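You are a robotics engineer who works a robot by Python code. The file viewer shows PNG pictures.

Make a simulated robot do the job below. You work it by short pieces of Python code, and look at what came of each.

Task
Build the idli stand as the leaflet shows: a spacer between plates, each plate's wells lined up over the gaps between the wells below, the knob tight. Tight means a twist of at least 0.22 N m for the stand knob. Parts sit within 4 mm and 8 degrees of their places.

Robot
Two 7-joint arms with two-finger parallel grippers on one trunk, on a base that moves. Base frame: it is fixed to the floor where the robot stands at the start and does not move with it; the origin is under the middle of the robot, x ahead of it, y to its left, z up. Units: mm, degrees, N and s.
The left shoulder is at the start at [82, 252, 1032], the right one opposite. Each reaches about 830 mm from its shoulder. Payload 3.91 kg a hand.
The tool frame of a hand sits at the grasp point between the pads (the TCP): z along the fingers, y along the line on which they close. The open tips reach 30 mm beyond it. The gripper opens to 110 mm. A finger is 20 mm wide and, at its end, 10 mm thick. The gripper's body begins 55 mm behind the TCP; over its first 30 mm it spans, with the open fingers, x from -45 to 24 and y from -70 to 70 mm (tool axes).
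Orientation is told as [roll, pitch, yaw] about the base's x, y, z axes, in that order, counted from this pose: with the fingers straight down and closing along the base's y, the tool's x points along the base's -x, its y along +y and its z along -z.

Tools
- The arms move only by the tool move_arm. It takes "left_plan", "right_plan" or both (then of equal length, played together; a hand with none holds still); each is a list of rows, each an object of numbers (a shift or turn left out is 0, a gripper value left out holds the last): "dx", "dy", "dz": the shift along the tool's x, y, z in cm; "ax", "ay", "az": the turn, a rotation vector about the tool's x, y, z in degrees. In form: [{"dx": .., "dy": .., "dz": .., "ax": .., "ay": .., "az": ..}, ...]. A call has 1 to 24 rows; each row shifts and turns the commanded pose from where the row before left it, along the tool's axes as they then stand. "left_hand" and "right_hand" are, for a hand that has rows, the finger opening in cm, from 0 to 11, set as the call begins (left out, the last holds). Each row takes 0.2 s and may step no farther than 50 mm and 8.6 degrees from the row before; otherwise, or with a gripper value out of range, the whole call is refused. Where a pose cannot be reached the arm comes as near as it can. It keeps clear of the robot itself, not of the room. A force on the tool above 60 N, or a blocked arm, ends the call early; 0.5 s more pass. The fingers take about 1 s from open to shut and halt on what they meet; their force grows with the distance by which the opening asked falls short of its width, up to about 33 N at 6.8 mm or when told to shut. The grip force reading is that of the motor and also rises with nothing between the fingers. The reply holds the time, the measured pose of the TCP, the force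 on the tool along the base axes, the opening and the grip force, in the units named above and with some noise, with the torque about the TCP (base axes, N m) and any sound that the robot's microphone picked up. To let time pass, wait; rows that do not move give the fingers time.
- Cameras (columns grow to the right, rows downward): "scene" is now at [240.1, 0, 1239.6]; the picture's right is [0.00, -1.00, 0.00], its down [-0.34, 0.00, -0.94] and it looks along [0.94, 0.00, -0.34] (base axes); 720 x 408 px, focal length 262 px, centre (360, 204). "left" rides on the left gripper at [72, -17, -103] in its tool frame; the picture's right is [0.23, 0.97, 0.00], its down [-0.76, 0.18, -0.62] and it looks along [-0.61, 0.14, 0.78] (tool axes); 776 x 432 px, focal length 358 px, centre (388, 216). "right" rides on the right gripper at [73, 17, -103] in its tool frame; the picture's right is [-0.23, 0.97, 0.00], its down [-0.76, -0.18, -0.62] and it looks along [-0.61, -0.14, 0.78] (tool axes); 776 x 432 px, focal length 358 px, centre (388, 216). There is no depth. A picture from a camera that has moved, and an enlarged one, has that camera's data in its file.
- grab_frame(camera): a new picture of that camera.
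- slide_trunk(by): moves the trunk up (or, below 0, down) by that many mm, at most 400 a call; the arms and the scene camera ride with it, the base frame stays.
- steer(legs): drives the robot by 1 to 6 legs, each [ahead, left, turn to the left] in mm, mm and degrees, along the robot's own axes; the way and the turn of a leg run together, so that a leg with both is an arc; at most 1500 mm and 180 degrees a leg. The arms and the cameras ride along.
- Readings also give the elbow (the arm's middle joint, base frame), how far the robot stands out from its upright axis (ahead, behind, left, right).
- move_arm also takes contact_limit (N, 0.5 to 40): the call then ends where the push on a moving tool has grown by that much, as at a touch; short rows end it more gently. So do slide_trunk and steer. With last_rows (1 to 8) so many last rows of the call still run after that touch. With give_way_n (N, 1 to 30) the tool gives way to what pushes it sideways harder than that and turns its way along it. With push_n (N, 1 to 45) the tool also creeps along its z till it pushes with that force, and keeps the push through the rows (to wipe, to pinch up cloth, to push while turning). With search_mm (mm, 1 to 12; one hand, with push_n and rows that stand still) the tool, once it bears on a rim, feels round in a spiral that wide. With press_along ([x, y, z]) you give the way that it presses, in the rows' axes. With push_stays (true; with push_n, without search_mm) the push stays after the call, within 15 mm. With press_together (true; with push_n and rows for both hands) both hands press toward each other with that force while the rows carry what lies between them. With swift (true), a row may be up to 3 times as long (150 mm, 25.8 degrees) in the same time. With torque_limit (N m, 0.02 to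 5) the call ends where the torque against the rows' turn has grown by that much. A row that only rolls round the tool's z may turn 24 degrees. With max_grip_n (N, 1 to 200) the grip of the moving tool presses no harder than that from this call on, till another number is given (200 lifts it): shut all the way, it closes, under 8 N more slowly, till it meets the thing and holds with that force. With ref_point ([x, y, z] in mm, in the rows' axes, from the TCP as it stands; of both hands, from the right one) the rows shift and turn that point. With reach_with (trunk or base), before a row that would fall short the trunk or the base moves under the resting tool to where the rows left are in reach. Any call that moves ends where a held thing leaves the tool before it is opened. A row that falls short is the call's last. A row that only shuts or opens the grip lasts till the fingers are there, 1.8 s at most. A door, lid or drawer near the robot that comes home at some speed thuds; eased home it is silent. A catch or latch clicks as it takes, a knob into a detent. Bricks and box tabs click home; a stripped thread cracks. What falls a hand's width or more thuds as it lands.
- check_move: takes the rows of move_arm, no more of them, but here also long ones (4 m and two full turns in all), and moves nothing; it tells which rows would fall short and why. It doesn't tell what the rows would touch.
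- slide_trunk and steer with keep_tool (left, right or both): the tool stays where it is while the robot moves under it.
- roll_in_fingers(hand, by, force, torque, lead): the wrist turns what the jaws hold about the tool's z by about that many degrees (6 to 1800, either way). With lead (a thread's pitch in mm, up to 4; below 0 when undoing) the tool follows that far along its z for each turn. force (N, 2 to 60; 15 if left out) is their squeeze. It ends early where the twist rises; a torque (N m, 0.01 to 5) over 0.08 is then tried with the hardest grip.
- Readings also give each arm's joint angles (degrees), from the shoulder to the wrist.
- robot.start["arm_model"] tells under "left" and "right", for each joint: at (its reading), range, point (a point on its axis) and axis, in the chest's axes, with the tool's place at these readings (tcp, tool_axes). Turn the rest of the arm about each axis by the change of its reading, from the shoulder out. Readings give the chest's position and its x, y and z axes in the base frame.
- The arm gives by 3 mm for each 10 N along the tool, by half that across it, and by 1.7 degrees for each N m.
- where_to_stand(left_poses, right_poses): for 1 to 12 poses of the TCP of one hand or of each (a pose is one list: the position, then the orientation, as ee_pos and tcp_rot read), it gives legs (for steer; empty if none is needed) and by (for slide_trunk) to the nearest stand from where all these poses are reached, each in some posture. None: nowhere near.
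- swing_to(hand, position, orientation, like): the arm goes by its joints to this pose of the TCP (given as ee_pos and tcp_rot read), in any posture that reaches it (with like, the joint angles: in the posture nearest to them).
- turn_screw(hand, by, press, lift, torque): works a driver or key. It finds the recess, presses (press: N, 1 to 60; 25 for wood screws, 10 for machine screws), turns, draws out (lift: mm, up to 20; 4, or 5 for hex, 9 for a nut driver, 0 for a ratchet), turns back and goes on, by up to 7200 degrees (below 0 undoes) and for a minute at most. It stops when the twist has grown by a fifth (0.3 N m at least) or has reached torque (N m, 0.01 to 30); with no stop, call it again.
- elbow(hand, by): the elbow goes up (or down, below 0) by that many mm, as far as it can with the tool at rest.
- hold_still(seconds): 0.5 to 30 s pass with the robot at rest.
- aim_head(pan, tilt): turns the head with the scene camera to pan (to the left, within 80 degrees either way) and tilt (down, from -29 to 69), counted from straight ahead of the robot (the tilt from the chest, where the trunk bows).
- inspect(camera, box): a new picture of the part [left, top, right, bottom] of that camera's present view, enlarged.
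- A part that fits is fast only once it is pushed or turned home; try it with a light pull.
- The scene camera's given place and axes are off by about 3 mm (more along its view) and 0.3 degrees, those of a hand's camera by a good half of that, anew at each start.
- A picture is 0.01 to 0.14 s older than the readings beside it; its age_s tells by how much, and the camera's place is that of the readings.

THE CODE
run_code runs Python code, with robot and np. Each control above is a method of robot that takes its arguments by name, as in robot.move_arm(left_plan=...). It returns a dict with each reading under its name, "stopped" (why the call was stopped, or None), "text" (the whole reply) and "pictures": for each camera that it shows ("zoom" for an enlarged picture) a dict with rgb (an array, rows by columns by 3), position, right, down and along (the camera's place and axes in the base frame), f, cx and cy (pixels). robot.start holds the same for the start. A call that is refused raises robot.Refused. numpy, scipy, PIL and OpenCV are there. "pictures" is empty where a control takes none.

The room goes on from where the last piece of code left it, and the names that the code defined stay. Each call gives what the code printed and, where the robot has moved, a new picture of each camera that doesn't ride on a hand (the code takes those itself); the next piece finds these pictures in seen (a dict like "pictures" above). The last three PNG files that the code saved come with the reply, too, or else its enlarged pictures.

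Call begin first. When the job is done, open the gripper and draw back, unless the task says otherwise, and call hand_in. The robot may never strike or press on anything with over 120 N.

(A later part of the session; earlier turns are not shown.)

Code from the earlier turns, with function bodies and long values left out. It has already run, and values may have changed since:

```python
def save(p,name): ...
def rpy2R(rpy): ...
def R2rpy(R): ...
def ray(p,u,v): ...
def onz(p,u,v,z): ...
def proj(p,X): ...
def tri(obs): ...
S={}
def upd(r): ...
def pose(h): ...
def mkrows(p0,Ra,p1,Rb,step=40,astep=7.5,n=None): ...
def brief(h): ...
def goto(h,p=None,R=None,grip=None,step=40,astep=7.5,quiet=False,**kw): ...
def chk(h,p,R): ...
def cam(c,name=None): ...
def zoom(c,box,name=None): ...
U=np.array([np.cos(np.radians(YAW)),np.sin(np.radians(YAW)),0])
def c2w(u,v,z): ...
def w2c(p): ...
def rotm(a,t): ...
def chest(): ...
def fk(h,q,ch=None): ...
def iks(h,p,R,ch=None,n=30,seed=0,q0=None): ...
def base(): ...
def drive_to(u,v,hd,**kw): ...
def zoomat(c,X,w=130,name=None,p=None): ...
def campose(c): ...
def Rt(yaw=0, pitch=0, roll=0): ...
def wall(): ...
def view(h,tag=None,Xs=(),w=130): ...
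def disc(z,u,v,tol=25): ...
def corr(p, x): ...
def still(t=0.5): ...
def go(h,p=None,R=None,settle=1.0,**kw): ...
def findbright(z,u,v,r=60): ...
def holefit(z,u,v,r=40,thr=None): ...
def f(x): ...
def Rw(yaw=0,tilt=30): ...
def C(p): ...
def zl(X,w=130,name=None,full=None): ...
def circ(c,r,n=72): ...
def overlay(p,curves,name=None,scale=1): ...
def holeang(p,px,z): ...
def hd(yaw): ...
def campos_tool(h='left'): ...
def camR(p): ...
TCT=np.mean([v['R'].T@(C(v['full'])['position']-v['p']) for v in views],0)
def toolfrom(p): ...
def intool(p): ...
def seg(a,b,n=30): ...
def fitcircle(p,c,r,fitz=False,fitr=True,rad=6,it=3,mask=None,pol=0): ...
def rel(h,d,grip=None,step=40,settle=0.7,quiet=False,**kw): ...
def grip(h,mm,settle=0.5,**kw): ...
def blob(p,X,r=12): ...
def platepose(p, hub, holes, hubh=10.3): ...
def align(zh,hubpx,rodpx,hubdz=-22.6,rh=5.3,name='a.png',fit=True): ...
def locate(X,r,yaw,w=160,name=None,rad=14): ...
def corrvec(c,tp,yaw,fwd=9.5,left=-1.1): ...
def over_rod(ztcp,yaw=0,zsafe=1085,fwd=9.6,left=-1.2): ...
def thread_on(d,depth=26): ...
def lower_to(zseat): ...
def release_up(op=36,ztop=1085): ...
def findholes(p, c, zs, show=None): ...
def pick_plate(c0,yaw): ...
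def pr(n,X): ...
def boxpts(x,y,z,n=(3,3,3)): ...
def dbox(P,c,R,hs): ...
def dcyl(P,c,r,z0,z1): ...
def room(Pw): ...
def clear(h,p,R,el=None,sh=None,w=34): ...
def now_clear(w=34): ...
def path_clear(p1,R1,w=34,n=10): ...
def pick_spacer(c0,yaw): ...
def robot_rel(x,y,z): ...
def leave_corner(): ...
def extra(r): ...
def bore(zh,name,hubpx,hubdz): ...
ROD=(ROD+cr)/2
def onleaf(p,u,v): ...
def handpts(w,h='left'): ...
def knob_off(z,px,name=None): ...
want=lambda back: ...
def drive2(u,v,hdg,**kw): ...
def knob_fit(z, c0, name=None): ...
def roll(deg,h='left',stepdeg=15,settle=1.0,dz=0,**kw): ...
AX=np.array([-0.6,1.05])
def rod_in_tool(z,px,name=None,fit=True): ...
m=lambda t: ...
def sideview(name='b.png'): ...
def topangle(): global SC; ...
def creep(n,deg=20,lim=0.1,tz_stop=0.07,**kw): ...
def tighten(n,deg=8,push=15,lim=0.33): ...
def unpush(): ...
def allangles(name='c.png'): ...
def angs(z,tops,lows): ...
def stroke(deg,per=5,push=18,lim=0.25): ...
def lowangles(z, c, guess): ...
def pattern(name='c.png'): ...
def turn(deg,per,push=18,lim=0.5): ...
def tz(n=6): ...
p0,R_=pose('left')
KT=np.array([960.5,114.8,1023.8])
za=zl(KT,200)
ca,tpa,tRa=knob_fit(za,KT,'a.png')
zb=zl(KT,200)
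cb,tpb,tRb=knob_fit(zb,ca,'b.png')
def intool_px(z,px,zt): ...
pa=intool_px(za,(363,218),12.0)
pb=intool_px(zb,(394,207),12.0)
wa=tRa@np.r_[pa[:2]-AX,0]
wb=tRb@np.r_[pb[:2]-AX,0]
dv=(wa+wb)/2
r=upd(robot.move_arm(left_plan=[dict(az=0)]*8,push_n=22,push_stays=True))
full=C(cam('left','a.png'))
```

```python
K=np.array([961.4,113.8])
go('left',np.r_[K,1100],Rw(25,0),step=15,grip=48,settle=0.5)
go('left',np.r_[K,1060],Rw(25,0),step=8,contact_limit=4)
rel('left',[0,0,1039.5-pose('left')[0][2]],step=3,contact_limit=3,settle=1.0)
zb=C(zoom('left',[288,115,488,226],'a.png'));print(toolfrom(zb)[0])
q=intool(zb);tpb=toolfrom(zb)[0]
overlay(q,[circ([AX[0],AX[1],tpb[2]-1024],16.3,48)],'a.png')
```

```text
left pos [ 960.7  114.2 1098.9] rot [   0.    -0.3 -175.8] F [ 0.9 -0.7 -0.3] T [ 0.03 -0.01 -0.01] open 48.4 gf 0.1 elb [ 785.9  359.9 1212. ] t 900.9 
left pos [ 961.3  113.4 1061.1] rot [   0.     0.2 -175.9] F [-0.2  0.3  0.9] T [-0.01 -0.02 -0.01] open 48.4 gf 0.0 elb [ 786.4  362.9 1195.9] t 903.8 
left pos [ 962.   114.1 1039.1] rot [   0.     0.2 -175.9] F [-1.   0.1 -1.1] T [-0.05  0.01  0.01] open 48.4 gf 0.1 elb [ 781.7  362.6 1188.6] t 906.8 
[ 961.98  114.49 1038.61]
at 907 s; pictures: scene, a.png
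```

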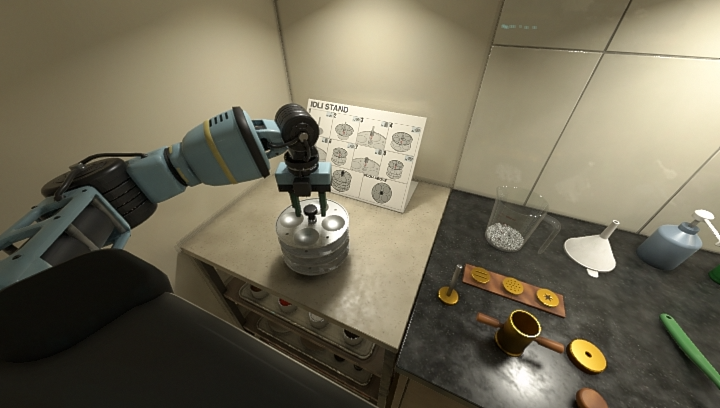

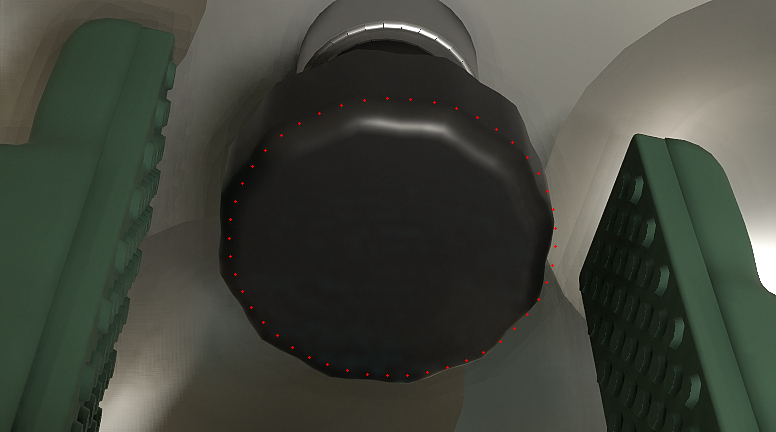

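```python
tRb=pose('left')[1];rel('left',tRb@np.array([-0.4,-0.5,0]),step=2,settle=0.5)
grip('left',0,settle=1.0)
r=upd(robot.move_arm(left_plan=[dict(az=0)]*8,push_n=22,push_stays=True));extra(r);still(0.5);brief('left');print(S['left_joint angles'][6]);pattern()
turn(2.0,2.0,push=22,lim=0.9);tz(8);print('q7',S['left_joint angles'][6]);pattern()
```

```text
left pos [ 962.1  114.1 1039.1] rot [   0.     0.2 -175.9] F [0.3 0.9 0.2] T [0.01 0.02 0.01] open 48.4 gf 0.0 elb [ 781.7  362.6 1188.6] t 907.6 
left pos [ 959.7  113.9 1039.5] rot [   0.     0.2 -175.9] F [-0.1  0.2 -0.6] T [ 0.01 -0.02  0.  ] open 32.0 gf 33.2 elb [ 780.7  363.  1190.2] t 909.6 
left pos [ 959.6  113.8 1039.4] rot [  -0.1    0.6 -175.8] F [-0.7  1.5 20.9] T [ 0.23  0.05 -0.01] open 32.0 gf 32.9 elb [ 781.8  359.9 1187.2] t 911.9 
64.3
angles 1..4 [ 18.6 -25.6  17.8 -26.5] dev from plate 1 [ 0.8 -0.8 -0.1]
turn 2.0 end T [0.14, 0.0, 0.5] F [-3.2, 1.8, 21.0] q7 63.6 None
  Tz [0.53, 0.47, 0.44, 0.4, 0.41, 0.39, 0.39, 0.38] mean last 0.392 F [-2.5, 2.7, 22.1] z 1039.3
q7 63.4
angles 1..4 [ 18.4 -25.8  17.6 -27. ] dev from plate 1 [ 0.8 -0.8 -0.4]
at 917 s; pictures: scene, c.png
```

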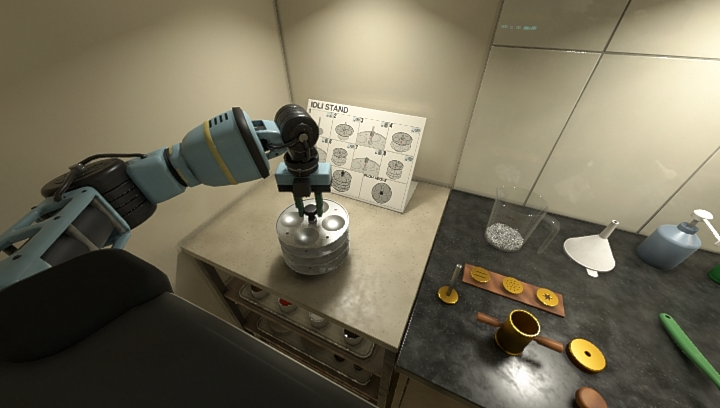

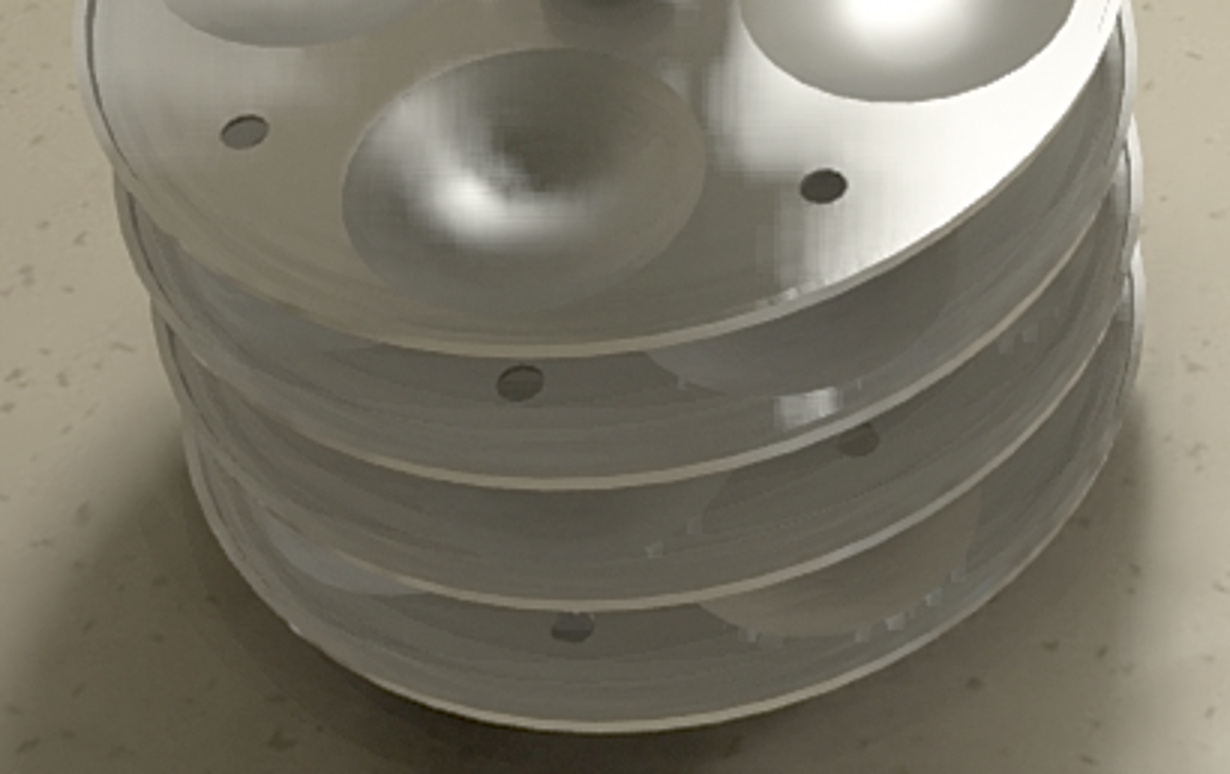

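```python
unpush()
grip('left',60)
rel('left',[0,0,75],step=10,settle=0.5,contact_limit=5)
go('left',c2w(60,200,1170),Rw(10,20),step=20,grip=110);now_clear(110)
still(5)
pattern('b.png')
zoomat('scene',ROD-[0,0,60],150,'c.png')
go('left',c2w(-20,200,1180),Rw(10,0),step=20);now_clear(110)
```

```text
left pos [ 959.9  114.  1039.3] rot [   0.1    0.3 -177.1] F [0.  0.3 3.7] T [-0.06 -0.01  0.33] open 32.0 gf 32.3 elb [ 782.   360.8 1189.2] t 919.4 
left pos [ 961.4  113.8 1037.9] rot [   0.1    0.3 -177.6] F [ 0.1 -0.3 -0.7] T [ 0.   -0.01 -0.03] open 60.2 gf 0.0 elb [ 781.9  361.3 1186.3] t 920.7 
left pos [ 961.   114.4 1112.6] rot [   0.1    0.2 -177.6] F [-0.6  0.8  0. ] T [-0.01 -0.01 -0.04] open 60.2 gf 0.1 elb [ 791.8  358.5 1217.7] t 924.8 
left pos [ 863.3   65.7 1168.2] rot [  0.1  19.8 169.5] F [ 0.5 -0.1 -0.1] T [ 0.   -0.02 -0.02] open 110.0 gf 0.1 elb [ 784.8  368.5 1248.9] t 927.6 
  clear [(116.1, 'elb-leftwall'), (120.0, 'fing-rod'), (136.1, 'fore-leftwall'), (136.5, 'fing-stack')] q [102.  57. -68. 127. -97. 103.  77.]
angles 1..4 [ 17.8 -26.4  16.8 -27.5] dev from plate 1 [ 0.8 -1.  -0.3]
left pos [ 784.5   94.1 1181. ] rot [ -0.4   0.2 169.3] F [-0.4 -0.6  0.2] T [0.   0.03 0.03] open 110.0 gf 0.1 elb [ 770.3  387.7 1277.5] t 935.0 
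  clear [(103.3, 'elb-leftwall'), (123.3, 'fore-leftwall'), (166.5, 'fing-stack'), (189.4, 'fing-rod')] q [111.  60. -73. 129. -71. 106.  82.]
at 935 s; pictures: scene, b.png, c.png
```

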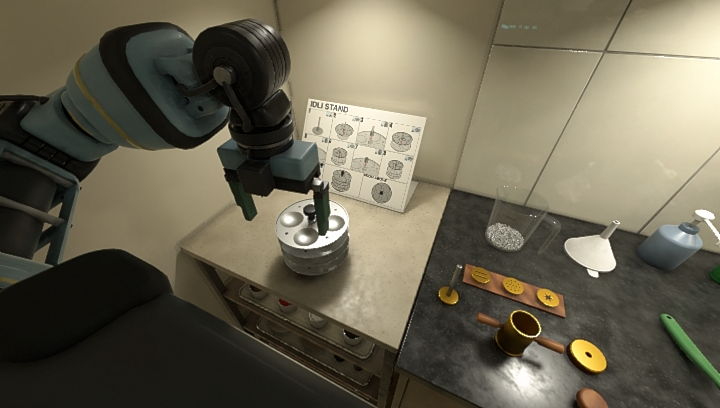

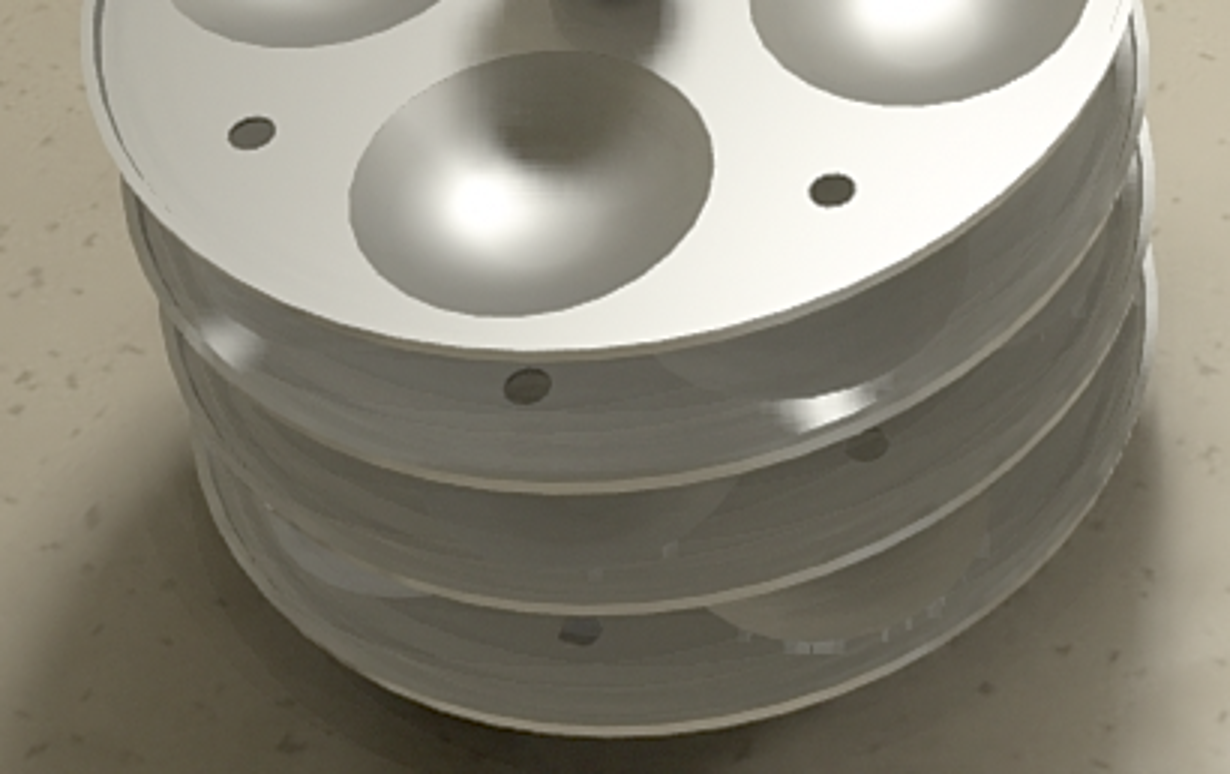

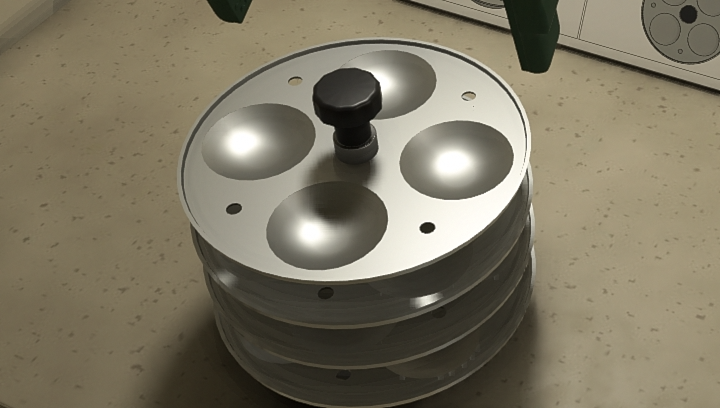

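```python
go('right',robot_rel(250,-400,1250),[0,0,base()[2]-50],step=25)
pR=cam('right')
first=[np.array([552,-567,10.]),np.array([317,-475,10.])]
oldp=dict(position=np.array([401.4,215.2,1244.7]),right=np.array([-0.19,0.97,0.13]),down=np.array([0.98,0.18,0.07]),along=np.array([0.05,0.14,-0.99]),f=358.2,cx=388,cy=216)
pts_=[onz(oldp,u,v,10) for u,v in [(76,186),(125,120),(53,103),(112,43)]]
overlay(pR,[np.linspace(pts_[0],pts_[1],25),np.linspace(pts_[2],pts_[3],25)],'a.png')
cam('left','b.png')
```

```text
>> right hand out of reach, approached as far as the arm can: row 7 (row 7: joint 1, 6 at its end (1 is at the shoulder); short by 13.0 mm and 4.0 degrees)
right pos [ 489.4 -488.4 1252. ] rot [  0.1  -0.1 -67.1] F [-0.3  0.2  0.2] T [ 0.04 -0.01  0.01] open 110.0 gf 0.0 elb [ 238.3 -593.7 1293.5] t 938.0
at 938 s; pictures: scene, a.png, b.png
```

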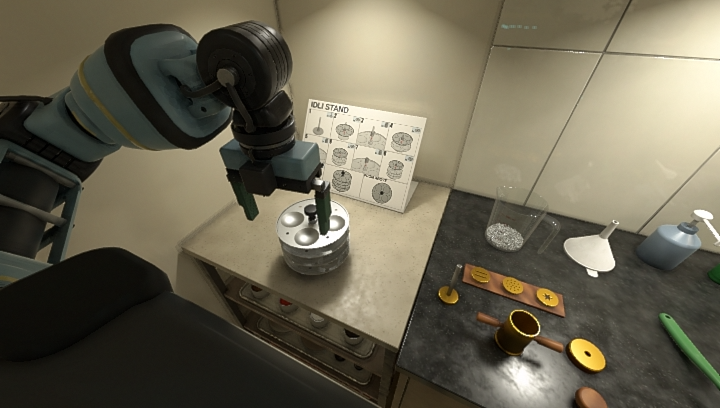

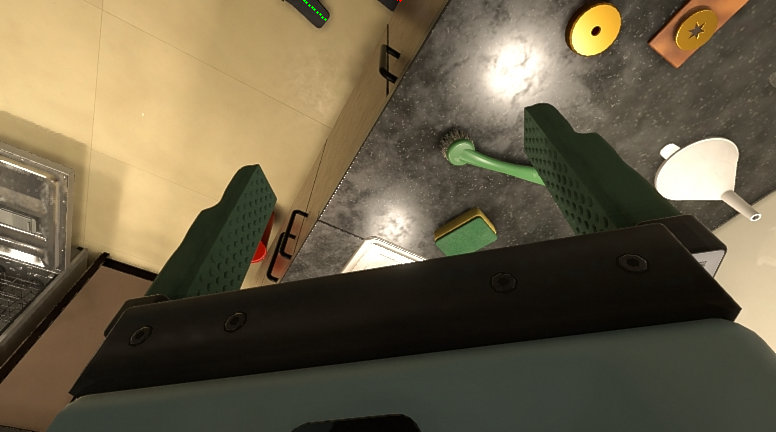

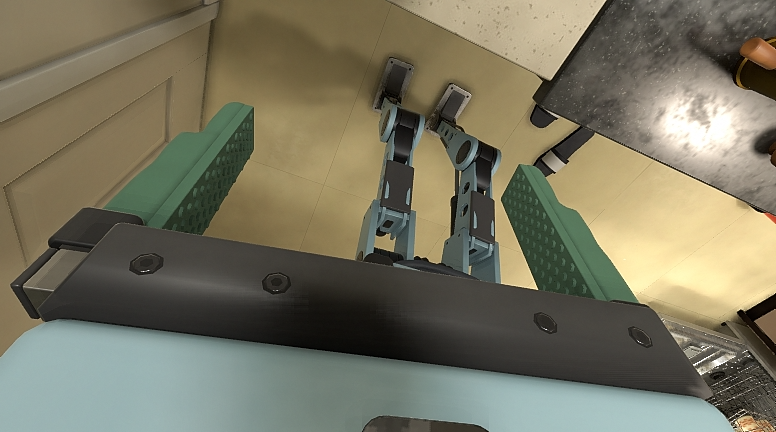

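```python
zL=C(zoom('left',[460,60,680,200]))
overlay(zL,[np.linspace(pts_[0],pts_[1],25),np.linspace(pts_[2],pts_[3],25)],'a.png')
```

```text
at 938 s; pictures: a.png
```

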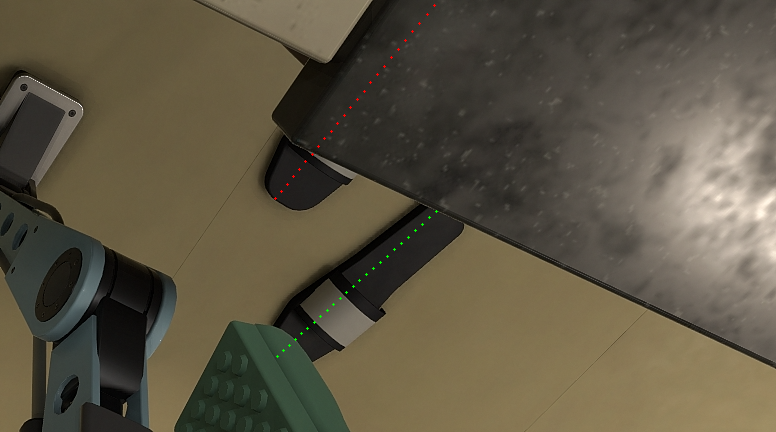

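Request:
hand_in()

```text
Handed in.
```

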